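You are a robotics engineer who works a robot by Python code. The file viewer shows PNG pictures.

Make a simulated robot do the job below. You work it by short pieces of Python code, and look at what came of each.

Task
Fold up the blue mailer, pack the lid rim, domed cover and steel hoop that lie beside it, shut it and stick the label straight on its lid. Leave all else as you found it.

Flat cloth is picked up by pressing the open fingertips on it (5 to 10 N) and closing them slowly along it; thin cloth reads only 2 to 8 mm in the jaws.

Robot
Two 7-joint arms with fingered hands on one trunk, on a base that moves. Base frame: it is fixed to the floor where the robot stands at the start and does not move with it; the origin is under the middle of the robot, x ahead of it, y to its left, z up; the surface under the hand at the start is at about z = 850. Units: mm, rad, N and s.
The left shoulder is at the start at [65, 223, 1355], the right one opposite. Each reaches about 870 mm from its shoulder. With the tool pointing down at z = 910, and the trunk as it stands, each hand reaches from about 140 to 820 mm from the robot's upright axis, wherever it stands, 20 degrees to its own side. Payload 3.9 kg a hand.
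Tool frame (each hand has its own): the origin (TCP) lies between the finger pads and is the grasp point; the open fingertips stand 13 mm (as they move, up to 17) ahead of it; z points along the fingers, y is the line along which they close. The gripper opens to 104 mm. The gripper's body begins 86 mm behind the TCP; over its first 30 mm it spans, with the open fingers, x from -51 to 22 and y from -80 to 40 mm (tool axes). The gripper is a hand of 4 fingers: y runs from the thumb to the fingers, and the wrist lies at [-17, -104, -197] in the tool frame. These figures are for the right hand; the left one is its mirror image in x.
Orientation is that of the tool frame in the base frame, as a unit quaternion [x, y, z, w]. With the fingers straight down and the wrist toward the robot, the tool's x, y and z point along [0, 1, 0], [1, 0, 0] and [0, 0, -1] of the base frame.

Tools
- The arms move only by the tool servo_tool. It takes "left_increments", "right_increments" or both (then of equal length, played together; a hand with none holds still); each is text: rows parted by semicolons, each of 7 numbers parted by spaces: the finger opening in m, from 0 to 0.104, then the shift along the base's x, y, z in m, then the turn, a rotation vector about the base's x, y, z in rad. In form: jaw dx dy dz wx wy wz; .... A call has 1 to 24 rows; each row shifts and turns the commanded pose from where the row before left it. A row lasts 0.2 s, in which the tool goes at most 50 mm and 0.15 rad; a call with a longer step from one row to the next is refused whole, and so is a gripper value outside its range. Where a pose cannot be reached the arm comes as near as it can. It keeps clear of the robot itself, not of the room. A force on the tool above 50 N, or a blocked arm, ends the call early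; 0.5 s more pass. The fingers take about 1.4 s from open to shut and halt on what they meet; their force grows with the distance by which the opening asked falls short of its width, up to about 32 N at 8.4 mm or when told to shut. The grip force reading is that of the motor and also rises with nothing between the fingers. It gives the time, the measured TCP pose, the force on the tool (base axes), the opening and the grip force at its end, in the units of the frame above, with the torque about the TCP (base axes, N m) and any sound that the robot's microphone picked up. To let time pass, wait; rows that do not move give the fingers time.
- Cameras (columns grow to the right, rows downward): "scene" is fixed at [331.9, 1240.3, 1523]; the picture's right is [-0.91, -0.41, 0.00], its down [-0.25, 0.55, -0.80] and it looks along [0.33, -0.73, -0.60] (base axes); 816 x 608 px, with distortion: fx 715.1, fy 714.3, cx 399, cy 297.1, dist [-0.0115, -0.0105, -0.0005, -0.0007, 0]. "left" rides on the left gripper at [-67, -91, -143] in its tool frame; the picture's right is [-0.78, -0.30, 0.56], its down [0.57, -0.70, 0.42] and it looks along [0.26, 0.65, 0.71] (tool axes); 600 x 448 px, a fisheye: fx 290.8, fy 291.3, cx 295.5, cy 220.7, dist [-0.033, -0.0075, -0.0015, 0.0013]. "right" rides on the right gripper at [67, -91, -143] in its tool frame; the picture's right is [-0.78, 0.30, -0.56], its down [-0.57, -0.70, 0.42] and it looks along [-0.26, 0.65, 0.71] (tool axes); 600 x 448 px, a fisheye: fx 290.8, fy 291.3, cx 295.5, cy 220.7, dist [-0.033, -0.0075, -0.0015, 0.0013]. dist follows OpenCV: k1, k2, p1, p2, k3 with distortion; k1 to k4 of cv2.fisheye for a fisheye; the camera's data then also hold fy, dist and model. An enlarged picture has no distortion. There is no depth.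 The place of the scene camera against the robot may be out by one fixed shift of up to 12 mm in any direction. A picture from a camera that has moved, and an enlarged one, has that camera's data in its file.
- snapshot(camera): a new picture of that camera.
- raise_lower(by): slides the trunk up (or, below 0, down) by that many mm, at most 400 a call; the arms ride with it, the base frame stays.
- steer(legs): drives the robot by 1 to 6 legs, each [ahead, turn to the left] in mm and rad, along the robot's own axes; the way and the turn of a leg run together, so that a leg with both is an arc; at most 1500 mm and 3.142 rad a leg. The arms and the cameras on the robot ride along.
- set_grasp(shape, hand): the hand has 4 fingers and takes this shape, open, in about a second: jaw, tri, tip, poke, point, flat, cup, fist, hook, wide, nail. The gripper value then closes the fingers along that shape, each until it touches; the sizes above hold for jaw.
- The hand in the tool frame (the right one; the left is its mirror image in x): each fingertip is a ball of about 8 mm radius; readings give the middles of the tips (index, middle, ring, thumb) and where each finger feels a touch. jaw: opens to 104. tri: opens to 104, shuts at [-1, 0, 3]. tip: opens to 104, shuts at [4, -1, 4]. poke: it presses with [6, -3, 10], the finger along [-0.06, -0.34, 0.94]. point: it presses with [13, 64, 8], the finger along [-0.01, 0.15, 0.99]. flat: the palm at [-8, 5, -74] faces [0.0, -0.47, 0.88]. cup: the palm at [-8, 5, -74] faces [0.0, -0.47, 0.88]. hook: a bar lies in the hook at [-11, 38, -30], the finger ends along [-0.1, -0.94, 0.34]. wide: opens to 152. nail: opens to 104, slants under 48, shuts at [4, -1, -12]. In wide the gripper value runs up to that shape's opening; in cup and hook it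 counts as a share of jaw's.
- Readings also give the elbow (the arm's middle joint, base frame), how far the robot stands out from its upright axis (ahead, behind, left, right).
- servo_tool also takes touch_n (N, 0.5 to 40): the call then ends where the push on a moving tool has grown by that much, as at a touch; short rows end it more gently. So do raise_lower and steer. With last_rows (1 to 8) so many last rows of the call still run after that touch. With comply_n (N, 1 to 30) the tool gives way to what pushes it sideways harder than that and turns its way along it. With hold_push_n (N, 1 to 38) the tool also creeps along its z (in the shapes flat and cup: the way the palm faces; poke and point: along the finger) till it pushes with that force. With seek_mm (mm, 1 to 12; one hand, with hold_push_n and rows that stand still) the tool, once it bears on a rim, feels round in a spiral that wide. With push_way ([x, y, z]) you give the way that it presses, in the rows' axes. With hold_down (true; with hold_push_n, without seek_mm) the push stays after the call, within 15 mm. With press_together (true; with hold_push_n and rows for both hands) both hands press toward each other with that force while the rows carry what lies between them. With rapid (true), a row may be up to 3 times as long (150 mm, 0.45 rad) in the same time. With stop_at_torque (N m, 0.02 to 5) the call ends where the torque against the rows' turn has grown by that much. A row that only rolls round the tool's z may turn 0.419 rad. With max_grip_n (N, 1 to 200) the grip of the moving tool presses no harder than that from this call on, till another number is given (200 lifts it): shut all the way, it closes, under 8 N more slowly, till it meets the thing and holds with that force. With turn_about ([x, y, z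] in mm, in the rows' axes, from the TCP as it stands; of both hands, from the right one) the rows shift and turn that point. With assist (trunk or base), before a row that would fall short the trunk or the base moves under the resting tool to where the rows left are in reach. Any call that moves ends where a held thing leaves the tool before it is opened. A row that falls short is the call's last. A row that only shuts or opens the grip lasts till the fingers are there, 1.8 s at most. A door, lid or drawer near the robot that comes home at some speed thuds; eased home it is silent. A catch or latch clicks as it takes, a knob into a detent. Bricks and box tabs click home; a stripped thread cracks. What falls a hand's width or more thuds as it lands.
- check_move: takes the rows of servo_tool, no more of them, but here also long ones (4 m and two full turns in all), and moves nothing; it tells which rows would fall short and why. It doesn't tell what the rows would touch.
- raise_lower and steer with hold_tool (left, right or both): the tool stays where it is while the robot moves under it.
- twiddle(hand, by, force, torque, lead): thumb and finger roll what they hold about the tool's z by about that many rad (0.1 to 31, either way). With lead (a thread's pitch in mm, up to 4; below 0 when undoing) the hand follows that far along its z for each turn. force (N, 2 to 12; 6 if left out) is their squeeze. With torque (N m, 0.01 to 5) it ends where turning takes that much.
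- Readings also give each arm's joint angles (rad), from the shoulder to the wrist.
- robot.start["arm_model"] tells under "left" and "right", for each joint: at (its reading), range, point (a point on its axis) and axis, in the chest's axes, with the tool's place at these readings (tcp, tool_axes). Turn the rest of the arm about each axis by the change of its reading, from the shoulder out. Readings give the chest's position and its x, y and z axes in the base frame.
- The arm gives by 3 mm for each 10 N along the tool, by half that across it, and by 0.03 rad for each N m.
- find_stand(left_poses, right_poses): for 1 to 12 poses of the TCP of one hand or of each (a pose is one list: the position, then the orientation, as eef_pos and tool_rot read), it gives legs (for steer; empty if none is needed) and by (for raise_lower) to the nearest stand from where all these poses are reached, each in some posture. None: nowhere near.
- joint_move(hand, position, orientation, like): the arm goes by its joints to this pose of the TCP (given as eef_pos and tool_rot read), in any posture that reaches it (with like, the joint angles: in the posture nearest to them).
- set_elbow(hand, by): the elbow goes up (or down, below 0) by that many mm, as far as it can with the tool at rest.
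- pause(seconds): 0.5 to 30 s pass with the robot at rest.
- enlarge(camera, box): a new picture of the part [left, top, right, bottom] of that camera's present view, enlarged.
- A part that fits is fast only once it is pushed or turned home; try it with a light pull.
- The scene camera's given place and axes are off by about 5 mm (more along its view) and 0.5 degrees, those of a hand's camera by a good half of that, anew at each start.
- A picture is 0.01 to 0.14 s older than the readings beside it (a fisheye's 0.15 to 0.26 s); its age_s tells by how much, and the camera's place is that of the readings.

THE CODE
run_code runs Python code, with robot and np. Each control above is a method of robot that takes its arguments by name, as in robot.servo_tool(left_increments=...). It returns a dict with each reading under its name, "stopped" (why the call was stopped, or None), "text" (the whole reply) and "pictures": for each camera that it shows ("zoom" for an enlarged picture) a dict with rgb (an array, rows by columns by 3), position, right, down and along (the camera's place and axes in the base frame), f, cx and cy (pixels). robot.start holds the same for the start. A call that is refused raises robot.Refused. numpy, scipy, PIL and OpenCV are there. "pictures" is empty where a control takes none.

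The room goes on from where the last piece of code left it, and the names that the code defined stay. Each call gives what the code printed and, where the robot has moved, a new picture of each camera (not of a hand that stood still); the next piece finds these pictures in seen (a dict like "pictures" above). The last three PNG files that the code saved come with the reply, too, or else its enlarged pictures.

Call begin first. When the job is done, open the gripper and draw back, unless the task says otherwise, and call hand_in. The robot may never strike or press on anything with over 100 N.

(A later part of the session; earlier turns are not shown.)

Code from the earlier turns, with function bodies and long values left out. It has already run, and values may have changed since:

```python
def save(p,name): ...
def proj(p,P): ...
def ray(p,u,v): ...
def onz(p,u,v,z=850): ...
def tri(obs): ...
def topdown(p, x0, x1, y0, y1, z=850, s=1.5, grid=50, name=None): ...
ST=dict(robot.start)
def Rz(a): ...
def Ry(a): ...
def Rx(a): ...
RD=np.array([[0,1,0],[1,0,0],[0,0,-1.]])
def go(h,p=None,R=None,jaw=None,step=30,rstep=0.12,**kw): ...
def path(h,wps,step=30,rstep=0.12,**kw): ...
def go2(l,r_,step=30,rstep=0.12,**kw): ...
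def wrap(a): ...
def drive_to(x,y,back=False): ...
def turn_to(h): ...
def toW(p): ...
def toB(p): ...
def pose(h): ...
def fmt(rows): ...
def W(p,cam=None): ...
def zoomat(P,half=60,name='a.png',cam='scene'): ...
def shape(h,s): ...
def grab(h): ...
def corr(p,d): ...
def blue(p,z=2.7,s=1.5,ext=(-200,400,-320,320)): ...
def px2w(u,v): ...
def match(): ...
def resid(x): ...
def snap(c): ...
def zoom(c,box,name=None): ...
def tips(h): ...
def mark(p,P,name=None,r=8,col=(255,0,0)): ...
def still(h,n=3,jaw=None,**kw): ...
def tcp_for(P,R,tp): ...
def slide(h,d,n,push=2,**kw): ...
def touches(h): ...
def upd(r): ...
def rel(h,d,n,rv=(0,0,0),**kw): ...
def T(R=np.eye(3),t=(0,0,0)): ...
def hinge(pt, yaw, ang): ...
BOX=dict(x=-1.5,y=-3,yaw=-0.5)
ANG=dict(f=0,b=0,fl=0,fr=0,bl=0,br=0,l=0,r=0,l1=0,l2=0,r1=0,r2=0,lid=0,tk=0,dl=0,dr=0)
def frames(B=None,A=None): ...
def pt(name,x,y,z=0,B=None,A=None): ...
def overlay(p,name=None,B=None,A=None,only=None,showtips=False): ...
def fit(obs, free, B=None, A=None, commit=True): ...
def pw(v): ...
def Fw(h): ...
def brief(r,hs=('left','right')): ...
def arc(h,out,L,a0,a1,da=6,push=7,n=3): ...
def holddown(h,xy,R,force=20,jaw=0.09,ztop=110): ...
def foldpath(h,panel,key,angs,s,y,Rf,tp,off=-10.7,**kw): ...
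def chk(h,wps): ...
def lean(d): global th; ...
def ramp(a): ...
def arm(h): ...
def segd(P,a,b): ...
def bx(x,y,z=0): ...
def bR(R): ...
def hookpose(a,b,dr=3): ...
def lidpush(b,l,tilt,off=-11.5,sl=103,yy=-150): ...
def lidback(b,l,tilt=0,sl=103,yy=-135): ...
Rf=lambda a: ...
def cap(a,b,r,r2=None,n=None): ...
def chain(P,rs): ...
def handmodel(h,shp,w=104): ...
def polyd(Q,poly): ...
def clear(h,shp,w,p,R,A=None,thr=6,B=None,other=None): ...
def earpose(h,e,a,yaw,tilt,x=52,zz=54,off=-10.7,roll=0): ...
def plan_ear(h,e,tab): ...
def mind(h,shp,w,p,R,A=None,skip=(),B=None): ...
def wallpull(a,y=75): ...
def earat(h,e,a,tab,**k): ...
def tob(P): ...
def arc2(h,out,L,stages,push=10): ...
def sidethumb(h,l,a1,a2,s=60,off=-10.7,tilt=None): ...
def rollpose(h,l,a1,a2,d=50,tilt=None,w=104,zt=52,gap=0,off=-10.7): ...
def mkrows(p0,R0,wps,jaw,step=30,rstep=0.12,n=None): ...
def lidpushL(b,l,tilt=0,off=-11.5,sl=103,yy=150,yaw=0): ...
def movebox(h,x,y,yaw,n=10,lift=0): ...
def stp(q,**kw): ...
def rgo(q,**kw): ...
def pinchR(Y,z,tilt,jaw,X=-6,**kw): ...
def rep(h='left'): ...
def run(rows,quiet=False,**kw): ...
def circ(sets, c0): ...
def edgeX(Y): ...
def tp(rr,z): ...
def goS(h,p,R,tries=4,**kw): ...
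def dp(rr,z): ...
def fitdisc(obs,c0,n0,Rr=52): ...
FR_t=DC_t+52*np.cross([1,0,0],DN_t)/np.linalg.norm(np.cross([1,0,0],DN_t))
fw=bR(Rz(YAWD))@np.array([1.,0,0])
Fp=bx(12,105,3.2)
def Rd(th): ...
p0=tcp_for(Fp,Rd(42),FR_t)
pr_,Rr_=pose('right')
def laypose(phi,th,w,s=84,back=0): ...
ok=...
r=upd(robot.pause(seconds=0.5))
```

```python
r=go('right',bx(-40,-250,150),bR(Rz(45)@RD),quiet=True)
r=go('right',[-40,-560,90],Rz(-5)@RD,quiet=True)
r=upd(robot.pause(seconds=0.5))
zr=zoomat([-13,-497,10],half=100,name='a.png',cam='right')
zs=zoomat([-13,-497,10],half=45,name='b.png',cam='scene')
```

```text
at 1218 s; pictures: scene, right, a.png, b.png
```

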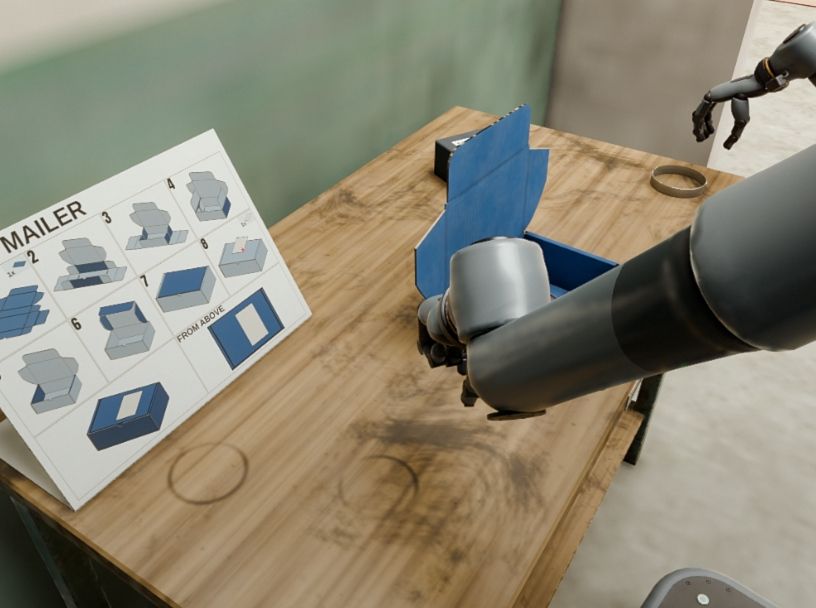

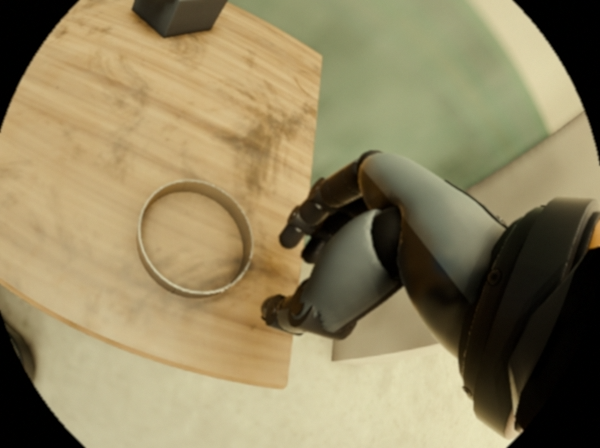

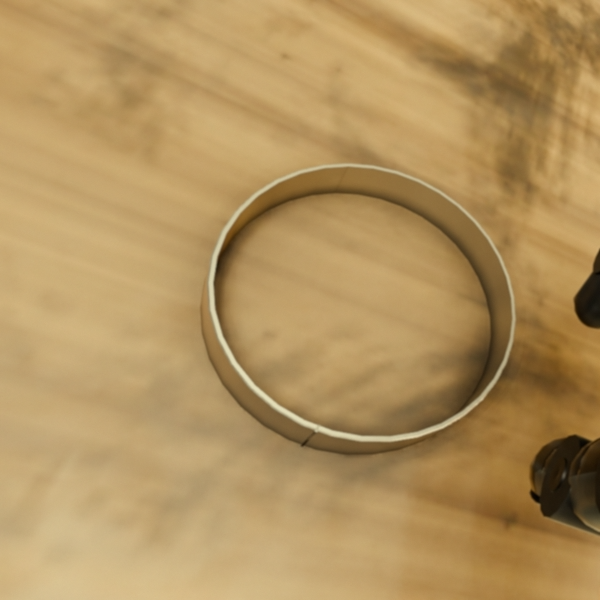

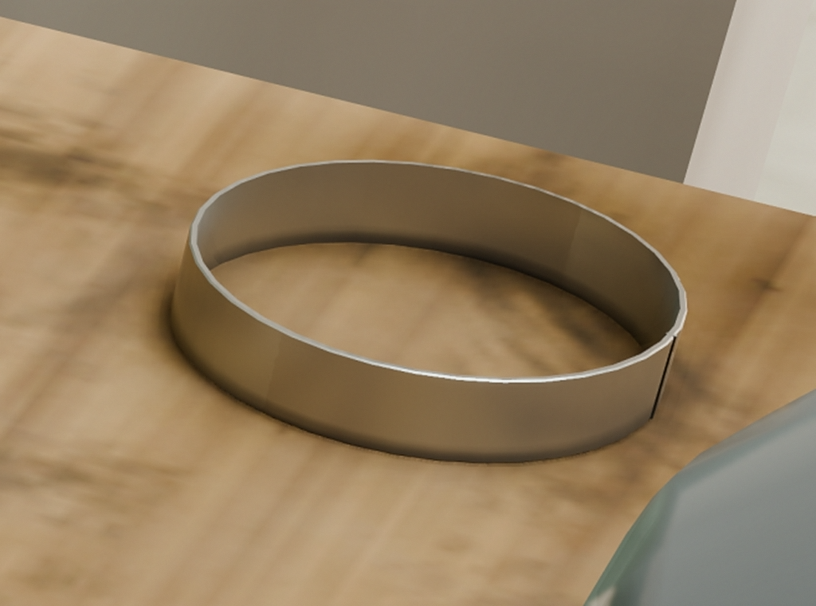

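```python
x=circ([(zr,[(210,290),(350,164),(515,315),(375,441),(255,195),(460,205),(250,388),(470,412)],53,None),(zr,[(201,320),(355,455),(245,408),(300,443)],53,0.0),(zr,[(340,193),(270,210),(430,220),(491,330)],52,0.0)],(-13,-497))
x2=circ([(zs,[(190,240),(370,160),(687,305),(500,382),(290,335),(580,203)],53,None),(zs,[(172,325),(490,463),(300,428),(620,438)],53,0.0)],(-13,-497))
HOOP=(x[:2]*2+x2[:2])/3
Rw=Rz(-5)@Ry(-1)@RD; ox=Rw@np.array([-3,0,0.])
r=go('right',np.array([*HOOP,70])-ox,Rw,quiet=True)
shape('right','wide')
r=still('right',5,jaw=0.126,quiet=True); r=still('right',2,quiet=True)
r=go('right',np.array([*HOOP,30])-ox,Rw,step=10,quiet=True)
r=go('right',np.array([*HOOP,15])-ox,Rw,step=3,touch_n=2)
r=still('right',6,jaw=0.085,max_grip_n=10); print(r['right_fingertips'],tips('right')[:,2])
r=rel('right',[0,0,15],4)
r=upd(robot.pause(seconds=1.5)); brief(r,('right',))
zr=zoomat([*HOOP,20],half=130,name='a.png',cam='right')
zs=zoomat([*HOOP,20],half=50,name='b.png',cam='scene')
```

```text
[ -12.5 -503.    52.2   17.1   52.6   49.8] rms 0.19130608566688392
[ -15.5 -497.1   51.5   19.4   51.3] rms 0.1273792720525296
right wide [[16.1, 78.8, -11.6], [-10.6, 79.0, -10.5], [-37.5, 81.5, -15.3], [-0.3, -81.0, -12.1]] 147.7 None
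t=1226.1 | r p[ -13.8 -497.8   13. ] F[ 0.4  1.4 -0.1] w127.1 g0.1
t=1228.1 | r p[ -13.7 -498.    14.2] F[0.  0.1 1.2] w96.1 g9.9 touch I[  36.  -492.3   19.9] M[  34.4 -512.3   10.3] R[  27.8 -531.2   13.7] T[ -66.1 -494.1   19.8]
[[11.5, 53.8, 4.8], [-10.7, 54.7, 4.0], [-34.7, 48.4, 1.0], [-0.4, -62.0, 0.9]] [10.4 11.1 13.9 12.2]
t=1229.2 | r p[ -12.9 -498.3   29.5] F[-0.4  0.6 -0.7] w96.1 g9.6 touch I[  36.8 -492.8   35.4] M[  35.6 -512.1   26.5] R[  29.5 -530.8   30.5] T[ -63.4 -494.2   34.7]
t=1230.7 | r p[ -12.2 -497.2   32.8] F[0.2 0.2 0.9] w87.7 g9.8 touch I[  29.1 -492.2   28.9] M[  29.1 -510.7   27.9] T[ -68.5 -491.2   20.4]
at 1231 s; pictures: scene, right, a.png, b.png
```

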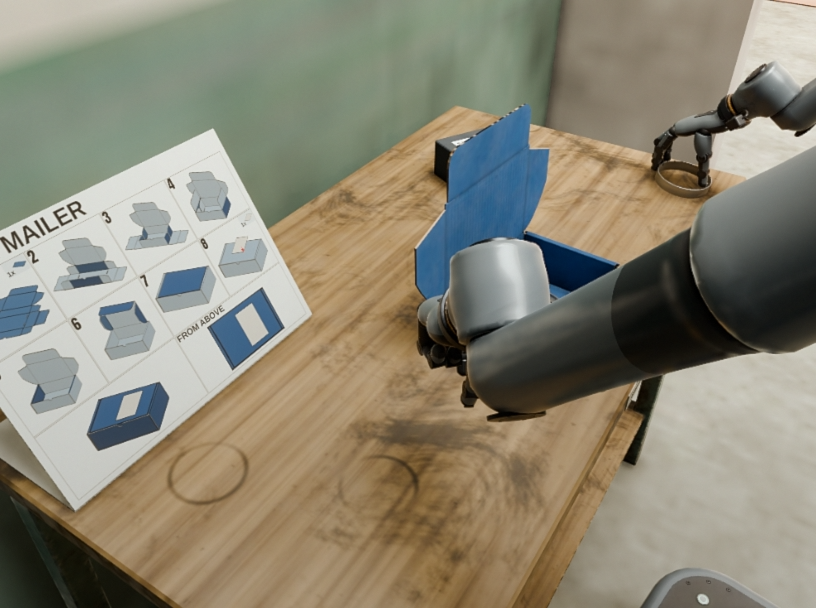

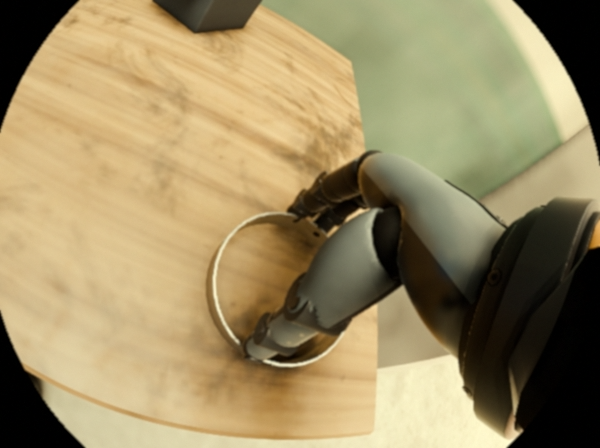

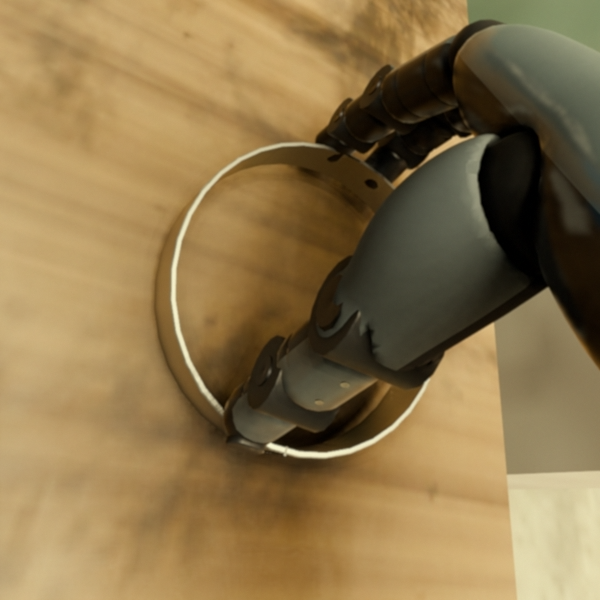

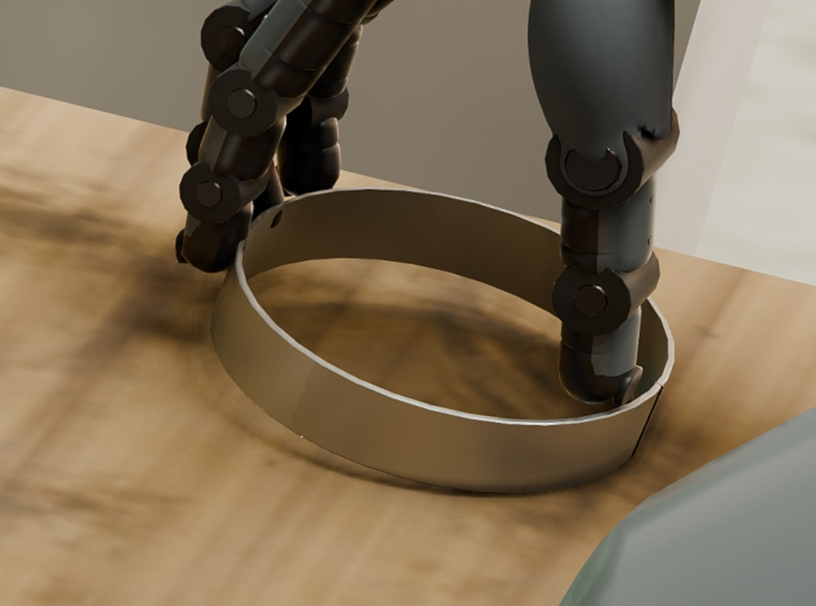

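```python
r=still('right',4,jaw=0.122)
r=rel('right',[0,0,50],4)
shape('right','jaw')
r=go('right',[-40,-560,90],Rz(-5)@RD,jaw=0.025,quiet=True)
r=upd(robot.pause(seconds=0.7))
zr=zoomat([-18,-497,10],half=100,name='a.png',cam='right')
zs=zoomat([-18,-497,10],half=45,name='b.png',cam='scene')
```

```text
t=1232.9 | r p[ -10.4 -498.2   32.9] F[ 0.  -0.2  0.1] w123.5 g0.0
t=1234.3 | r p[ -12.8 -499.3   79.9] F[ 0.3 -0.3  0.2] w123.5 g0.1
right jaw [[12.1, 59.7, 3.1], [-11.0, 59.8, 3.6], [-34.6, 59.9, -0.8], [-0.1, -61.1, 0.3]] 97.8 None
at 1237 s; pictures: scene, right, a.png, b.png
```

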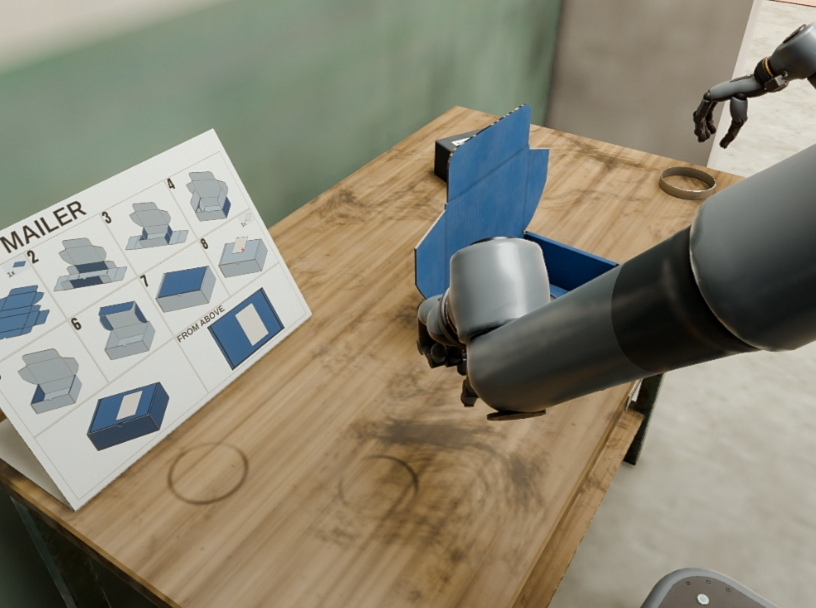

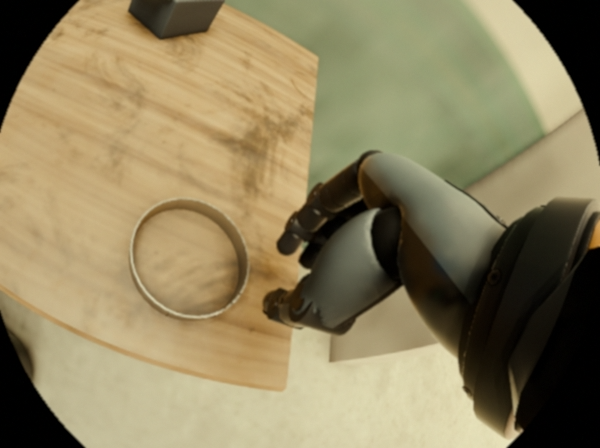

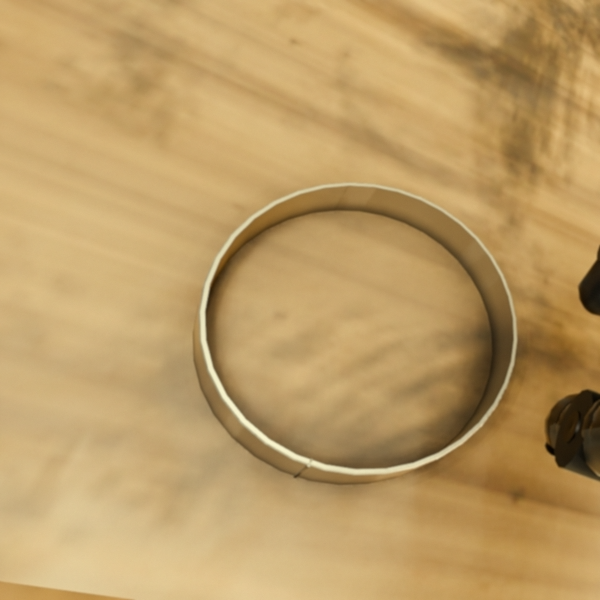

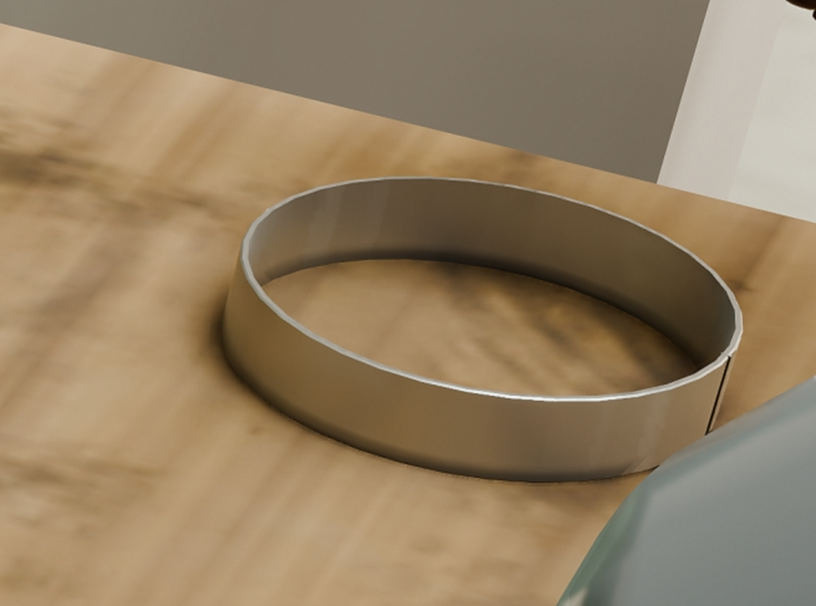

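```python
x=circ([(zr,[(200,320),(355,184),(517,335),(365,472),(250,217),(460,222),(240,420),(470,435)],53,19.0)],(-30,-497))
x2=circ([(zs,[(241,255),(410,177),(742,325),(560,400),(340,352),(630,218)],53,19.5),(zs,[(223,340),(545,481),(350,445)],53,0.0)],(-30,-497))
HOOP=(x[:2]+x2[:2])/2
Rh=Rz(-5)@RD; uh=Rz(-5)@np.array([1.,0,0]); G=np.array([*HOOP,0])+uh*50.5
r=go('right',G+[0,0,55],Rh,jaw=0.025,quiet=True)
r=go('right',G+[0,0,14.5],Rh,step=4,touch_n=2)
r=still('right',5,jaw=0.0,max_grip_n=20); print(r['right_fingertips'],tips('right')[:,2])
r=rel('right',[0,0,20],5)
r=upd(robot.pause(seconds=3)); brief(r,('right',))
zr=zoomat([*HOOP,25],half=130,name='a.png',cam='right')
zs=zoomat([*HOOP,25],half=50,name='b.png',cam='scene')
```

```text
[ -29.9 -505.7   51.8] rms 0.2545800006247479
[ -31.9 -500.8   51.4   51. ] rms 0.18419645482859917
t=1240.7 | r p[  18.8 -507.1   16.8] F[-0.1  0.3 -0.9] w24.0 g0.1
t=1243.0 | r p[  18.6 -507.4   16.7] F[-0.   0.1 -0. ] w0.0 g20.0 touch I[  23.6 -500.7   13.3] M[  17.9 -517.3   13.2] R[  13.5 -532.2   17.5] T[  17.4 -507.6   13.2]
[[8.2, 8.7, 4.1], [-10.6, 5.9, 3.9], [-29.8, 1.9, 0.6], [-0.2, -5.9, 2.5]] [12.6 12.8 16.1 14.2]
t=1244.6 | r p[  18.8 -508.3   38.3] F[ 0.8 -0.5 -0.4] w0.0 g20.3 touch I[  23.8 -501.7   34.7] M[  18.3 -518.1   34.1] R[  12.9 -532.6   37.6] T[  18.1 -509.4   35.6]
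t=1247.6 | r p[  18.6 -508.4   38.1] F[ 0.2 -0.  -0.6] w0.0 g20.3 touch I[  23.4 -501.9   33.9] M[  17.6 -517.9   34.5] R[  13.4 -532.5   37.9] T[  17.4 -509.7   36.5]
at 1248 s; pictures: scene, right, a.png, b.png
```

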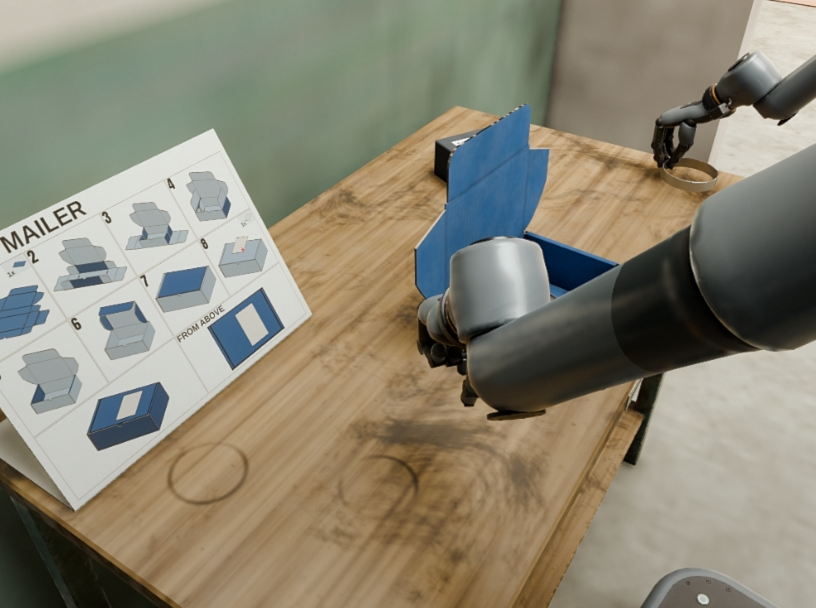

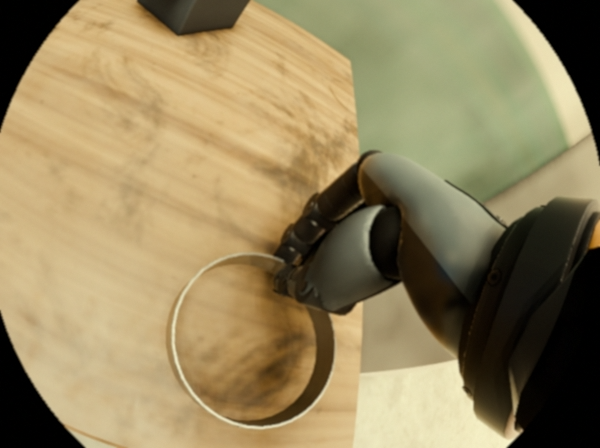

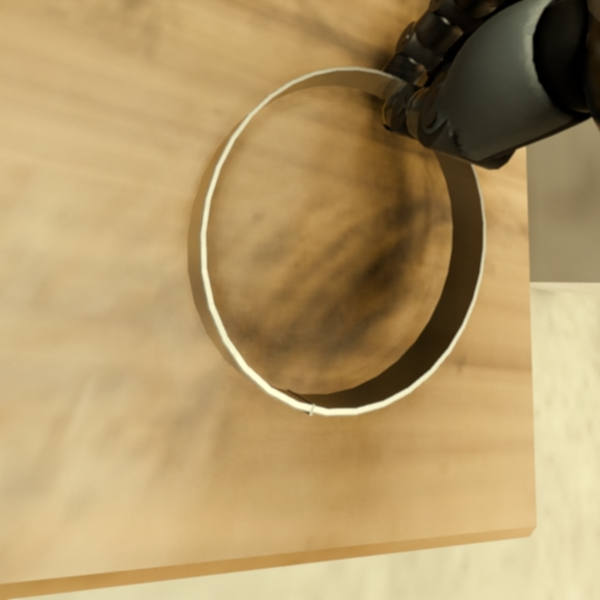

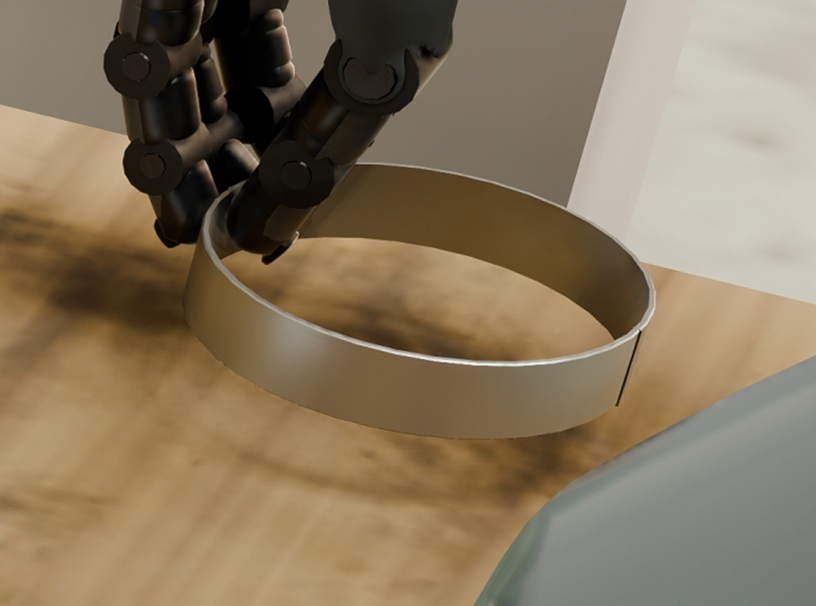

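```python
Rh2=bR(Rz(80)@Ry(-4)@RD); uh2=bR(Rz(80))@np.array([1.,0,0]); G2=bx(9,-22,0)+uh2*50.5
print(clear('right','jaw',20,G2+[0,0,36],Rh2,thr=10),'|',clear('right','jaw',2,G2+[0,0,115],Rh2,thr=10))
wH=[(np.array([0,-400,55.]),Rz(15)@RD),(np.array([-20,-240,90.]),Rz(60)@RD),(bx(-15,-150,120),Rh2),(G2+[0,0,118],Rh2),(G2+[0,0,60],Rh2)]
chk('right',wH)
r=path('right',[(p,R,None) for p,R in wH],step=14,rstep=0.06)
if not r['stopped']:
    r=go('right',G2+[0,0,30],Rh2,step=2,touch_n=1.5)
r=upd(robot.pause(seconds=0.5)); brief(r,('right',))
zl=zoomat(bx(5,0,30),half=70,name='b.png',cam='left')
```

```text
| 
every row is in reach
right fingertips at the last pose, as now bent (base frame): [[526.0, 427.0, 905.0], [543.0, 417.0, 905.0], [559.0, 407.0, 909.0], [528.0, 410.0, 905.0]]
t=1253.0 | r p[ -21.4 -215.9   94.7] F[ 0.4  1.2 -1.8] w0.0 g21.0 touch I[ -25.4 -209.4   89.9] M[ -13.3 -220.7   90.2] R[   0.1 -230.1   94.2] T[ -20.8 -217.3   92.5]
t=1258.3 | r p[-17.9  92.1 104.9] F[-0.6  0.5 -0.2] w0.0 g20.4 touch I[-25.2  95.3 101.6] M[-7.4 91.1 99.9] R[  6.6  86.5 104.5] T[-17.3  90.2 102.1]
t=1259.6 | r p[-17.6  90.9  58.3] F[ 0.1 -0.5 -1.3] w0.0 g20.3 touch I[-24.3  93.8  54.8] M[-7.7 91.  53. ] R[ 7.8 85.7 58.1] T[-16.   89.4  56.6]
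t=1263.2 STOP:stopped in row 15 (right hand): the force on the tool changed by as much as was asked; the commanded | r p[-16.8  92.6  32. ] F[-0.7  1.3  0.3] w0.0 g19.9 touch I[-22.6  95.8  28.1] M[-6.9 91.9 28.4] R[ 9.1 87.9 32.2] T[-14.4  91.8  29. ]
t=1263.7 | r p[-17.   92.6  32. ] F[0.4 0.4 0.2] w0.0 g20.1 touch I[-23.3  96.6  27.9] M[-6.7 92.1 28.6] R[ 9.  87.8 32.6] T[-14.6  91.3  28.4]
at 1264 s; pictures: scene, right, b.png
```

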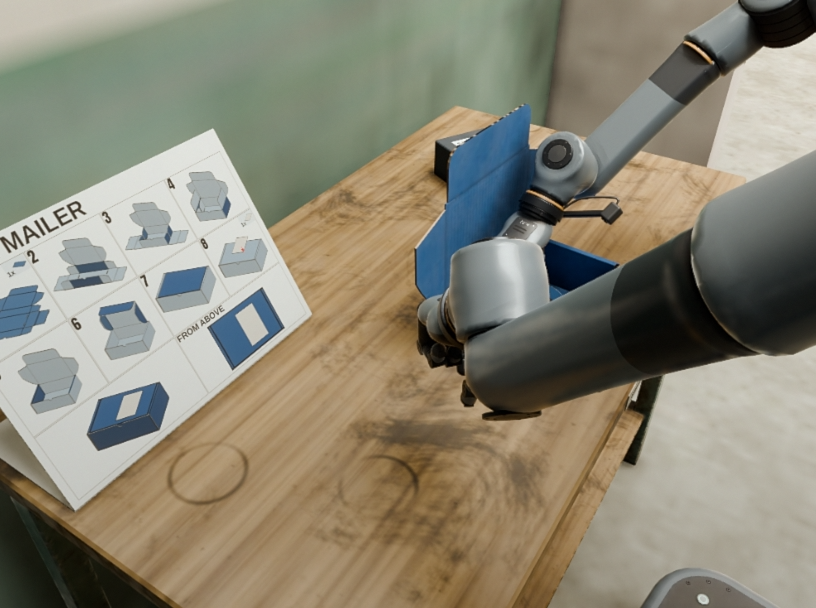

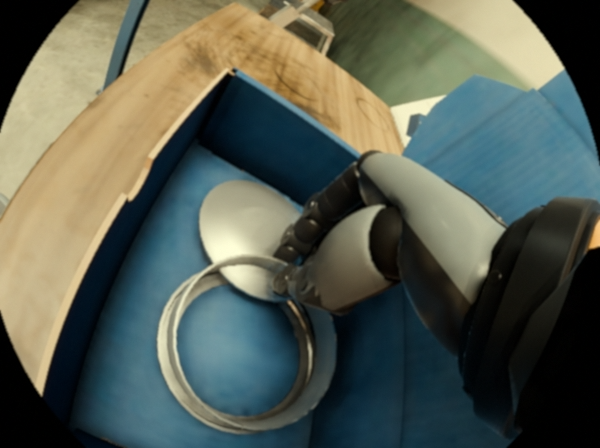

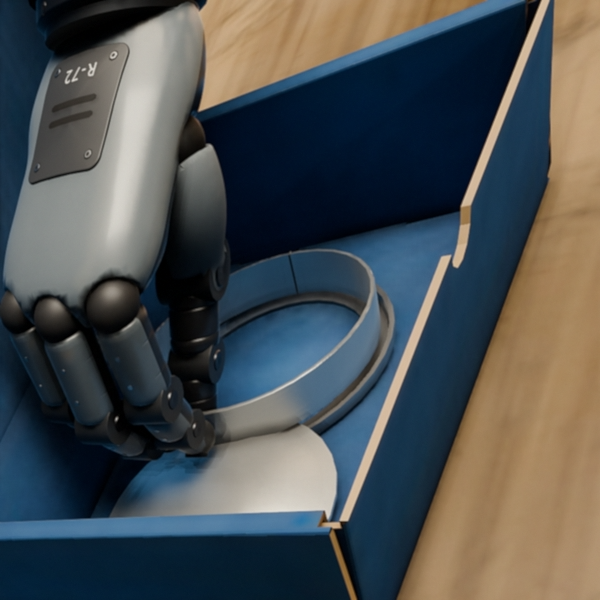

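```python
for j in (0.005,0.012,0.02):
    r=still('right',3,jaw=j,quiet=True)
r=goS('right',pose('right')[0]+[0,0,100],Rh2,step=12)
r=go('right',bx(-30,-60,140),bR(Rz(60)@RD),quiet=True)
r=upd(robot.pause(seconds=1))
zr=zoomat(bx(5,0,10),half=120,name='a.png',cam='right')
zl=zoomat(bx(5,0,30),half=70,name='b.png',cam='left')
print(arm('left'),arm('right'),ST['left_joint angles'],ST['right_joint angles'])
```

```text
t=1270.1 | r p[-19.9  92.7 133.5] F[-0.5  0.2  0.4] w17.1 g0.0
(array([-204.5,  427.1,  345.7]), array([-462.3,  488. ,  566.2])) (array([ -79.9, -102.5,  339. ]), array([-181. , -335.8,  574.4])) [1.194, 2.004, -2.046, 2.086, -0.463, 0.213, 1.719] [1.787, 0.827, -2.306, 1.874, -0.271, -0.009, 2.004]
at 1272 s; pictures: scene, right, a.png, b.png
```

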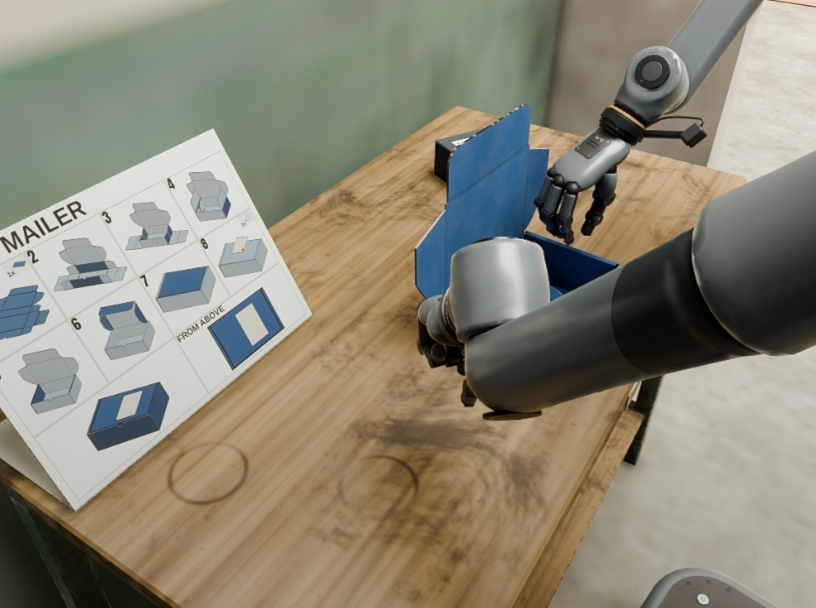

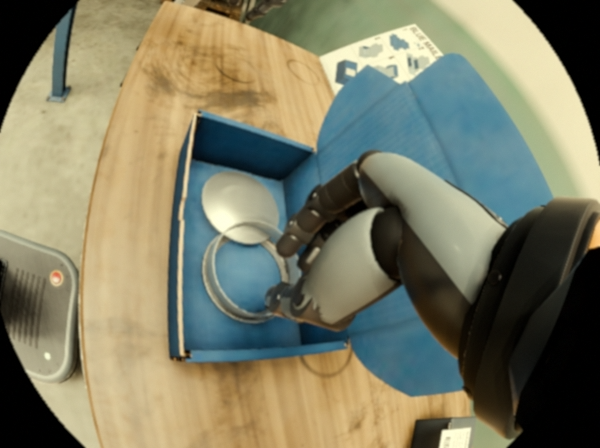

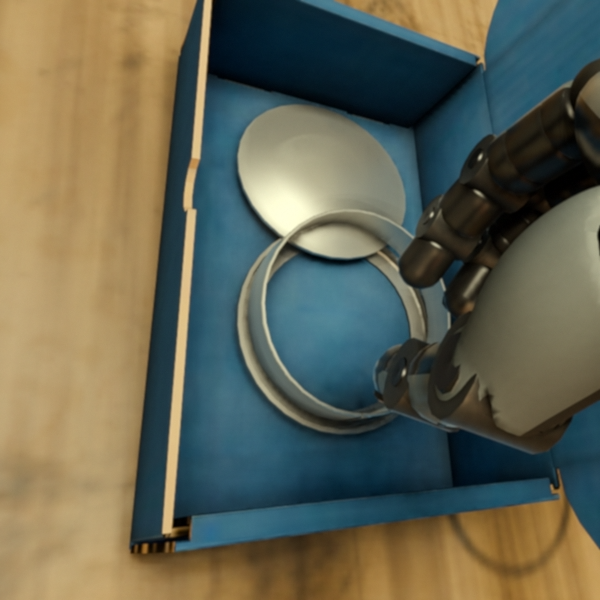

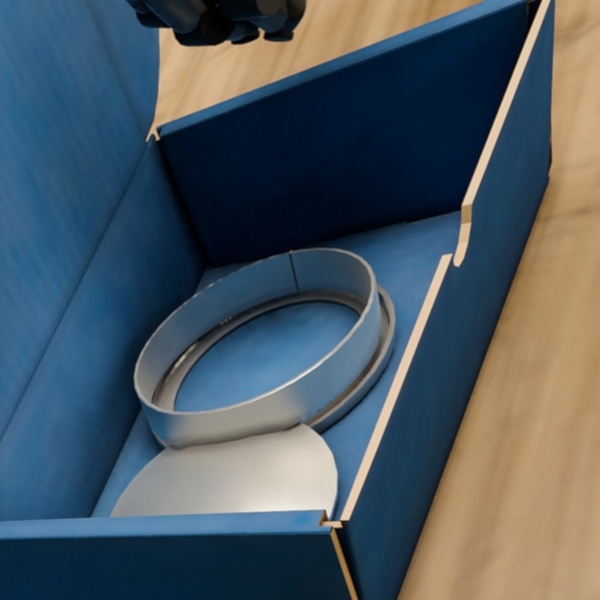

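```python
print(robot.start['arm_model']['left'][0] if isinstance(robot.start['arm_model']['left'],list) else {k:v for k,v in robot.start['arm_model']['left'].items() if k!='joints'})
shape('left','jaw')
r=go('right',bx(-110,-130,190),bR(Rz(30)@Ry(-30)@RD),jaw=0.04,quiet=True)
r=upd(robot.set_elbow(hand='left',by=-300)); print(arm('left'),r['left_joint angles'])
r=upd(robot.pause(seconds=0.7))
pr=snap('right'); overlay(pr,'a.png')
pl=snap('left'); overlay(pl,'b.png')
zs=zoomat(bx(30,0,150),half=220,name=None,cam='scene'); overlay(zs,'c.png')
```

```text
{'at': [-0.26634, 0.53861, -0.10891, 2.50909, 0.28344, -1.49592, 0.42935], 'range': [[-1.15192, 2.96706], [-0.40143, 2.56563], [-2.56563, 2.56563], [0.03491, 2.51327], [-2.86234, 2.86234], [-2.00713, 2.00713], [-3.00197, 3.00197]], 'point': [[69.8, 153.5, 0.1], [64.4, 222.8, 0.8], [42.2, 266.4, -70.9], [18.9, 367.7, -247.1], [121.1, 330.9, -216.0], [319.9, 290.7, -87.9], [353.0, 290.7, -131.9]], 'axis': [[0.0, -0.9553, -0.2955], [0.9648, 0.0778, -0.2513], [0.2556, -0.5028, 0.8258], [-0.1666, -0.8643, -0.4746], [-0.7692, 0.4151, -0.4858], [-0.3325, -0.9092, -0.2505], [-0.6018, 0.0, 0.7987]], 'slides': [False, False, False, False, False, False, False], 'tcp': [424.3, 273.8, -284.5], 'tool_axes': [[0.0, 1.0, 0.0], [1.0, 0.0, 0.0], [0.0, 0.0, -1.0]]}
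left jaw [[-11.5, 57.1, 3.5], [11.1, 54.2, 5.7], [33.8, 49.9, 1.9], [0.3, -59.0, 0.6]] 101.4 None
(array([-204.7,  427. ,  345.6]), array([-469.2,  489.7,  561.3])) [1.438, 2.018, -2.271, 2.065, -0.576, 0.241, 1.81]
at 1278 s; pictures: scene, right, left, a.png, b.png, c.png
```

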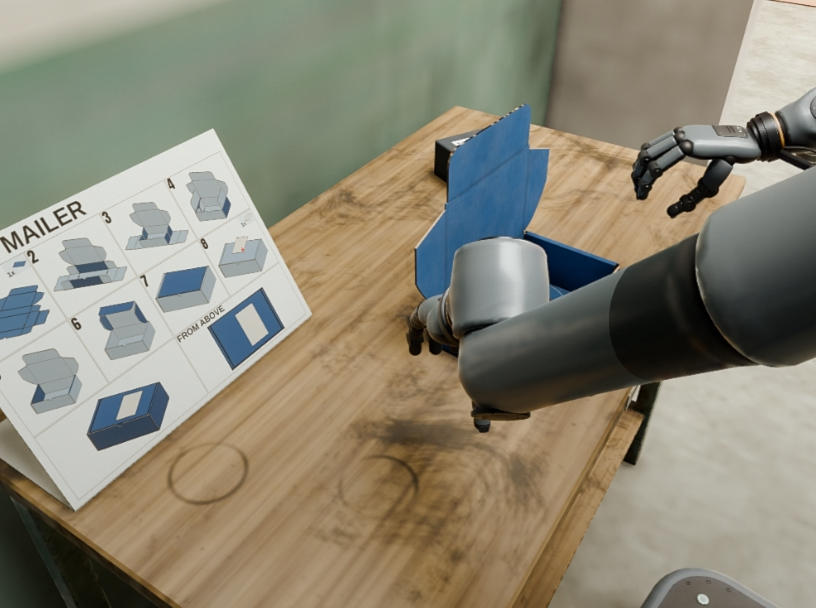

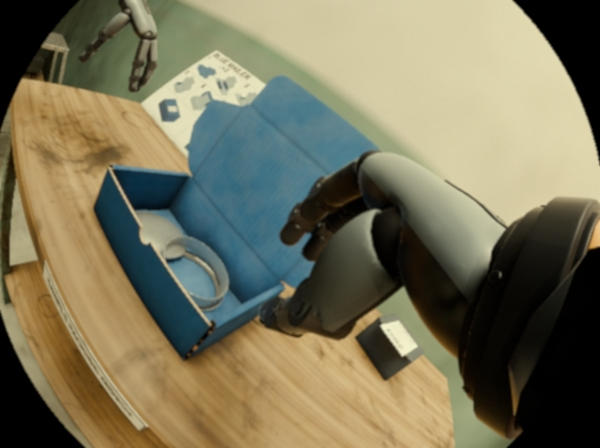

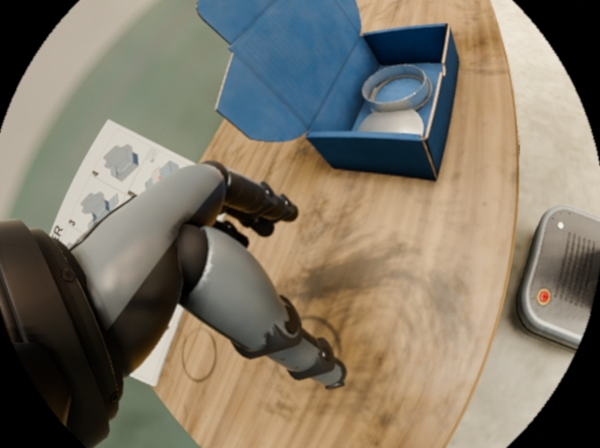

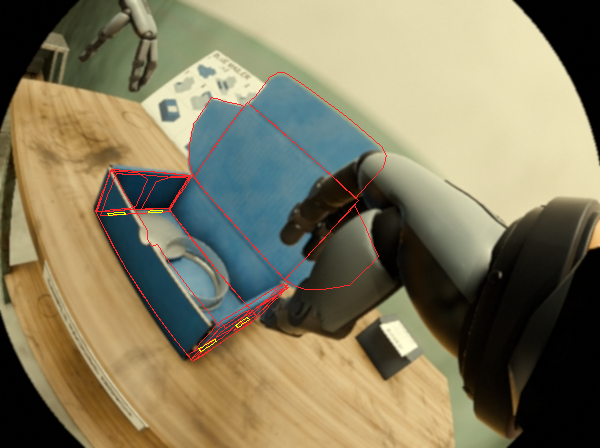

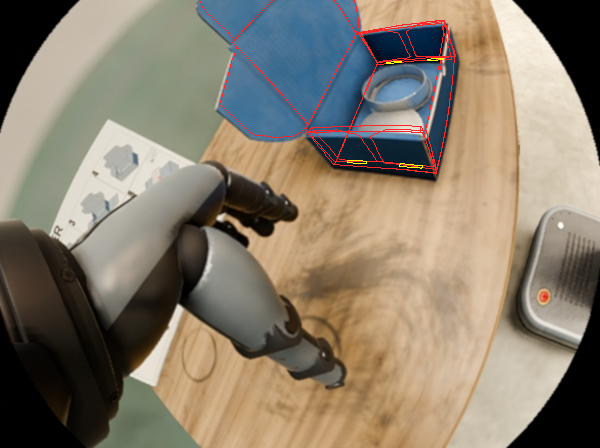

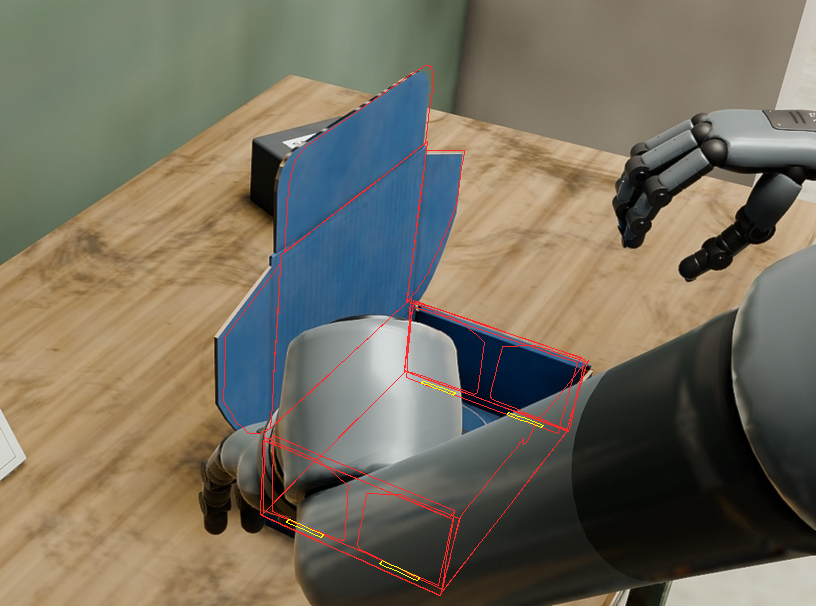

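```python
zl=zoomat(bx(30,100,100),half=110,name='a.png',cam='left')
zr=zoomat(bx(30,60,120),half=130,name='b.png',cam='right')
```

```text
at 1278 s; pictures: a.png, b.png
```

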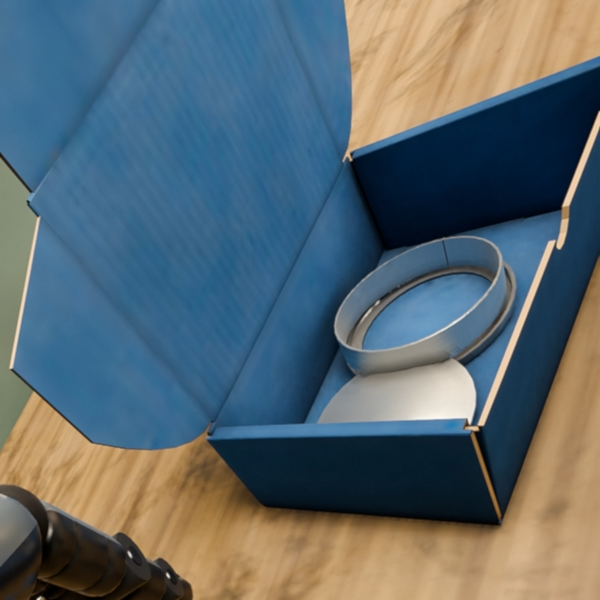

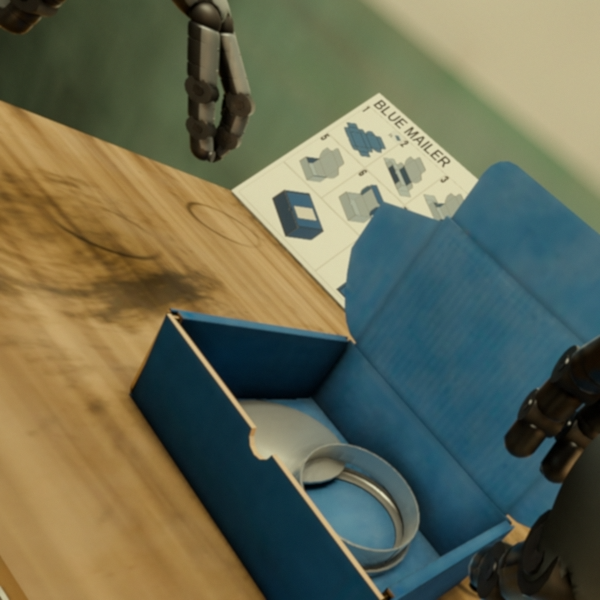

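```python
for n,a,b in (('dl tip',(14,368),(384,203)),('dl low',(93,442),(351,250)),('dl root top',(40,216),(437,222)),('tuck crease',(33,196),(453,218)),('front-left bottom',(500,524),(131,393)),('front top',(481,426),(168,314)),('hinge',(211,424),(354,341))):
    X,e=tri([(zl,*a),(zr,*b)]); print(n,tob(X),np.round(e,1))
print('model',tob(pt('dl',66,-117)),tob(pt('dl',66,-64)),tob(pt('dl',0,-141)),tob(pt('tk',0,104.5)),tob(pt('f',75,-117)),tob(pt('lid',0,109)))
```

```text
dl tip [ 84.9 177.  193.5] [1. 1.]
dl low [ 82.6 178.1 139.6] [0. 0.]
dl root top [ 80.8 114.6 216.7] [1. 1.]
tuck crease [ 85.3 107.4 225.2] [1.9 1.9]
front-left bottom [-77.  129.2   0.4] [1.3 1.3]
front top [-81.1 125.4  74.4] [1. 1.]
hinge [ 78.1 116.1  77.2] [1.1 1.1]
model [ 77.  175.  196.2] [ 77.4 175.  143.2] [ 76.8 109.  220.2] [ 76.7 104.5 227.2] [-80.4 117.   77.6] [ 78.  109.   79.2]
at 1278 s; pictures: none, as the robot has not moved
```

```python
def frames(B=None,A=None):
    B=B or BOX; A={**ANG,**(A or {})}; F={}
    F['base']=T(Rz(B['yaw']),(B['x'],B['y'],2.7))
    F['f']=F['base']@hinge((-76,0,0),180,A['f']); F['b']=F['base']@hinge((76,0,0),0,A['b'])
    F['fl']=F['f']@hinge((0,-117,0),-90,A['fl']); F['fr']=F['f']@hinge((0,117,0),90,A['fr'])
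    F['bl']=F['b']@hinge((0,117,0),90,A['bl']); F['br']=F['b']@hinge((0,-117,0),-90,A['br'])
    for s,sg in(('l',1),('r',-1)):
        F[s]=F['base']@hinge((0,sg*120,0),sg*90,A[s]); F[s+'1']=F[s]@hinge((73,0,0),0,A[s+'1']); F[s+'2']=F[s+'1']@hinge((8.5,0,0),0,A[s+'2'])
    F['lid']=F['b']@hinge((74.5,0,0),0,A['lid']); F['tk']=F['lid']@hinge((148,0,0),0,A['tk'])
    F['dl']=F['lid']@hinge((0,109,0),90,A['dl']); F['dr']=F['lid']@hinge((0,-109,0),-90,A['dr'])
    return F
ANG.update(lid=-0.3,b=88.5,fr=90,bl=90)
def tuckpose(t,tilt,lid=-0.3,s=53,Yp=-15):
    R=bR(Ry(tilt)@RD); A=dict(lid=lid,tk=t)
    return (tcp_for(pt('tk',s,Yp,-1.35,A=A),R,np.array([-5,0,3.5])),R),A
TS=[(0,-15),(15,-30),(30,-45),(45,-57),(60,-68),(75,-76),(90,-82),(100,-85),(109,-86)]
RL=bR(Rz(-90)@RD); pH=bx(-25,117,50)
for t,tl in TS:
    (p,R),A=tuckpose(t,tl); print(t,tob(p),clear('right','jaw',3,p,R,A,thr=10,other=('left','jaw',10,pH,RL)))
(p,R),A=tuckpose(0,-15)
chk('right',[(p+[-10,0,45],R)]+[tuckpose(t,tl)[0] for t,tl in TS])
print(clear('left','jaw',30,pH,RL,thr=10))
chk('left',[(pH+[0,0,70],RL),(pH,RL)])
```

```text
0 [ 84.7 -10.  281.4] I-tk -0, M-tk -0, R-tk -1, T-tk 0
15 [ 70.1 -10.  280. ] I-tk -0, M-tk -0, R-tk -1, T-tk 0
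30 [ 56.3 -10.  274.9] I-tk -0, M-tk -0, R-tk -1, T-tk 0
45 [ 44.4 -10.  266.6] I-tk -0, M-tk -0, R-tk -1, T-tk 0
60 [ 35.  -10.  255.5] I-tk 0, M-tk 0, R-tk -1, T-tk 1
75 [ 28.9 -10.  242.6] I-tk 0, M-tk 0, R-tk -0, T-tk 1
90 [ 26.2 -10.  228.6] I-tk 0, M-tk 0, R-tk 0, T-tk 0
100 [ 26.5 -10.  219.2] I-tk -0, M-tk -0, R-tk 1, T-tk 0
109 [ 28.1 -10.  211. ] I-tk -1, M-tk -1, R-tk 1, T-tk -0
every row is in reach
right fingertips at the last pose, as now bent (base frame): [[542.0, 383.0, 1089.0], [538.0, 363.0, 1089.0], [532.0, 343.0, 1090.0], [536.0, 375.0, 1033.0]]
I-l2 7, M-l2 7, R-l2 7, T-l 10
every row is in reach
left fingertips at the last pose, as now bent (base frame): [[482.0, 457.0, 897.0], [504.0, 450.0, 896.0], [527.0, 445.0, 900.0], [515.0, 570.0, 899.0]]
at 1278 s; pictures: scene
```

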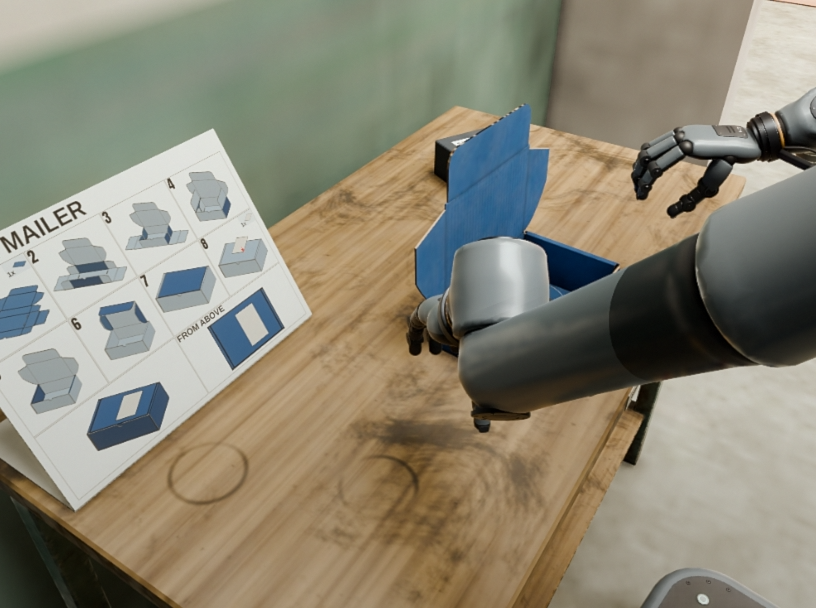

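```python
r=go('left',pH+[0,20,75],RL,jaw=0.04,quiet=True)
r=go('left',pH+[0,0,60],RL,quiet=True)
r=go('left',pH,RL,step=10,touch_n=3)
r=still('left',4,jaw=0.0,max_grip_n=24)
r=still('left',5,hold_push_n=10,hold_down=True)
(p,R),A=tuckpose(0,-15)
r=go('right',p+[-70,-40,30],R,jaw=0.04,quiet=True)
r=go('right',p+[0,0,45],R,quiet=True)
r=go('right',p,R,step=8,touch_n=2)
r=upd(robot.pause(seconds=0.5))
zr=zoomat(p,half=90,name='a.png',cam='right')
zs=zoomat(p-[0,0,40],half=100,name='b.png',cam='scene')
```

```text
t=1283.3 | l p[-71.5 174.7  50.8] F[-0.8 -0.2 -0.2] w39.9 g0.1
t=1286.5 | l p[-72.  174.7  51.1] F[-0.2  0.4  0.2] w0.0 g24.2 touch I[-79.1 177.   48.1] M[-60.6 179.1  47. ] R[-42.7 181.6  50.6] T[-73.4 188.   48.4]
t=1287.7 | l p[-71.8 174.4  51. ] F[-1.2  1.3  8.9] w0.0 g24.0 touch I[-78.8 176.4  47.2] M[-61.6 178.7  47.3] R[-42.  180.5  51.2] T[-72.9 186.7  47.6] | left_hold=10
t=1293.8 | r p[ 54.8  62.6 280.6] F[0.3 0.2 0.2] w38.8 g0.1 | left_hold=10
at 1294 s; pictures: scene, right, left, a.png, b.png
```

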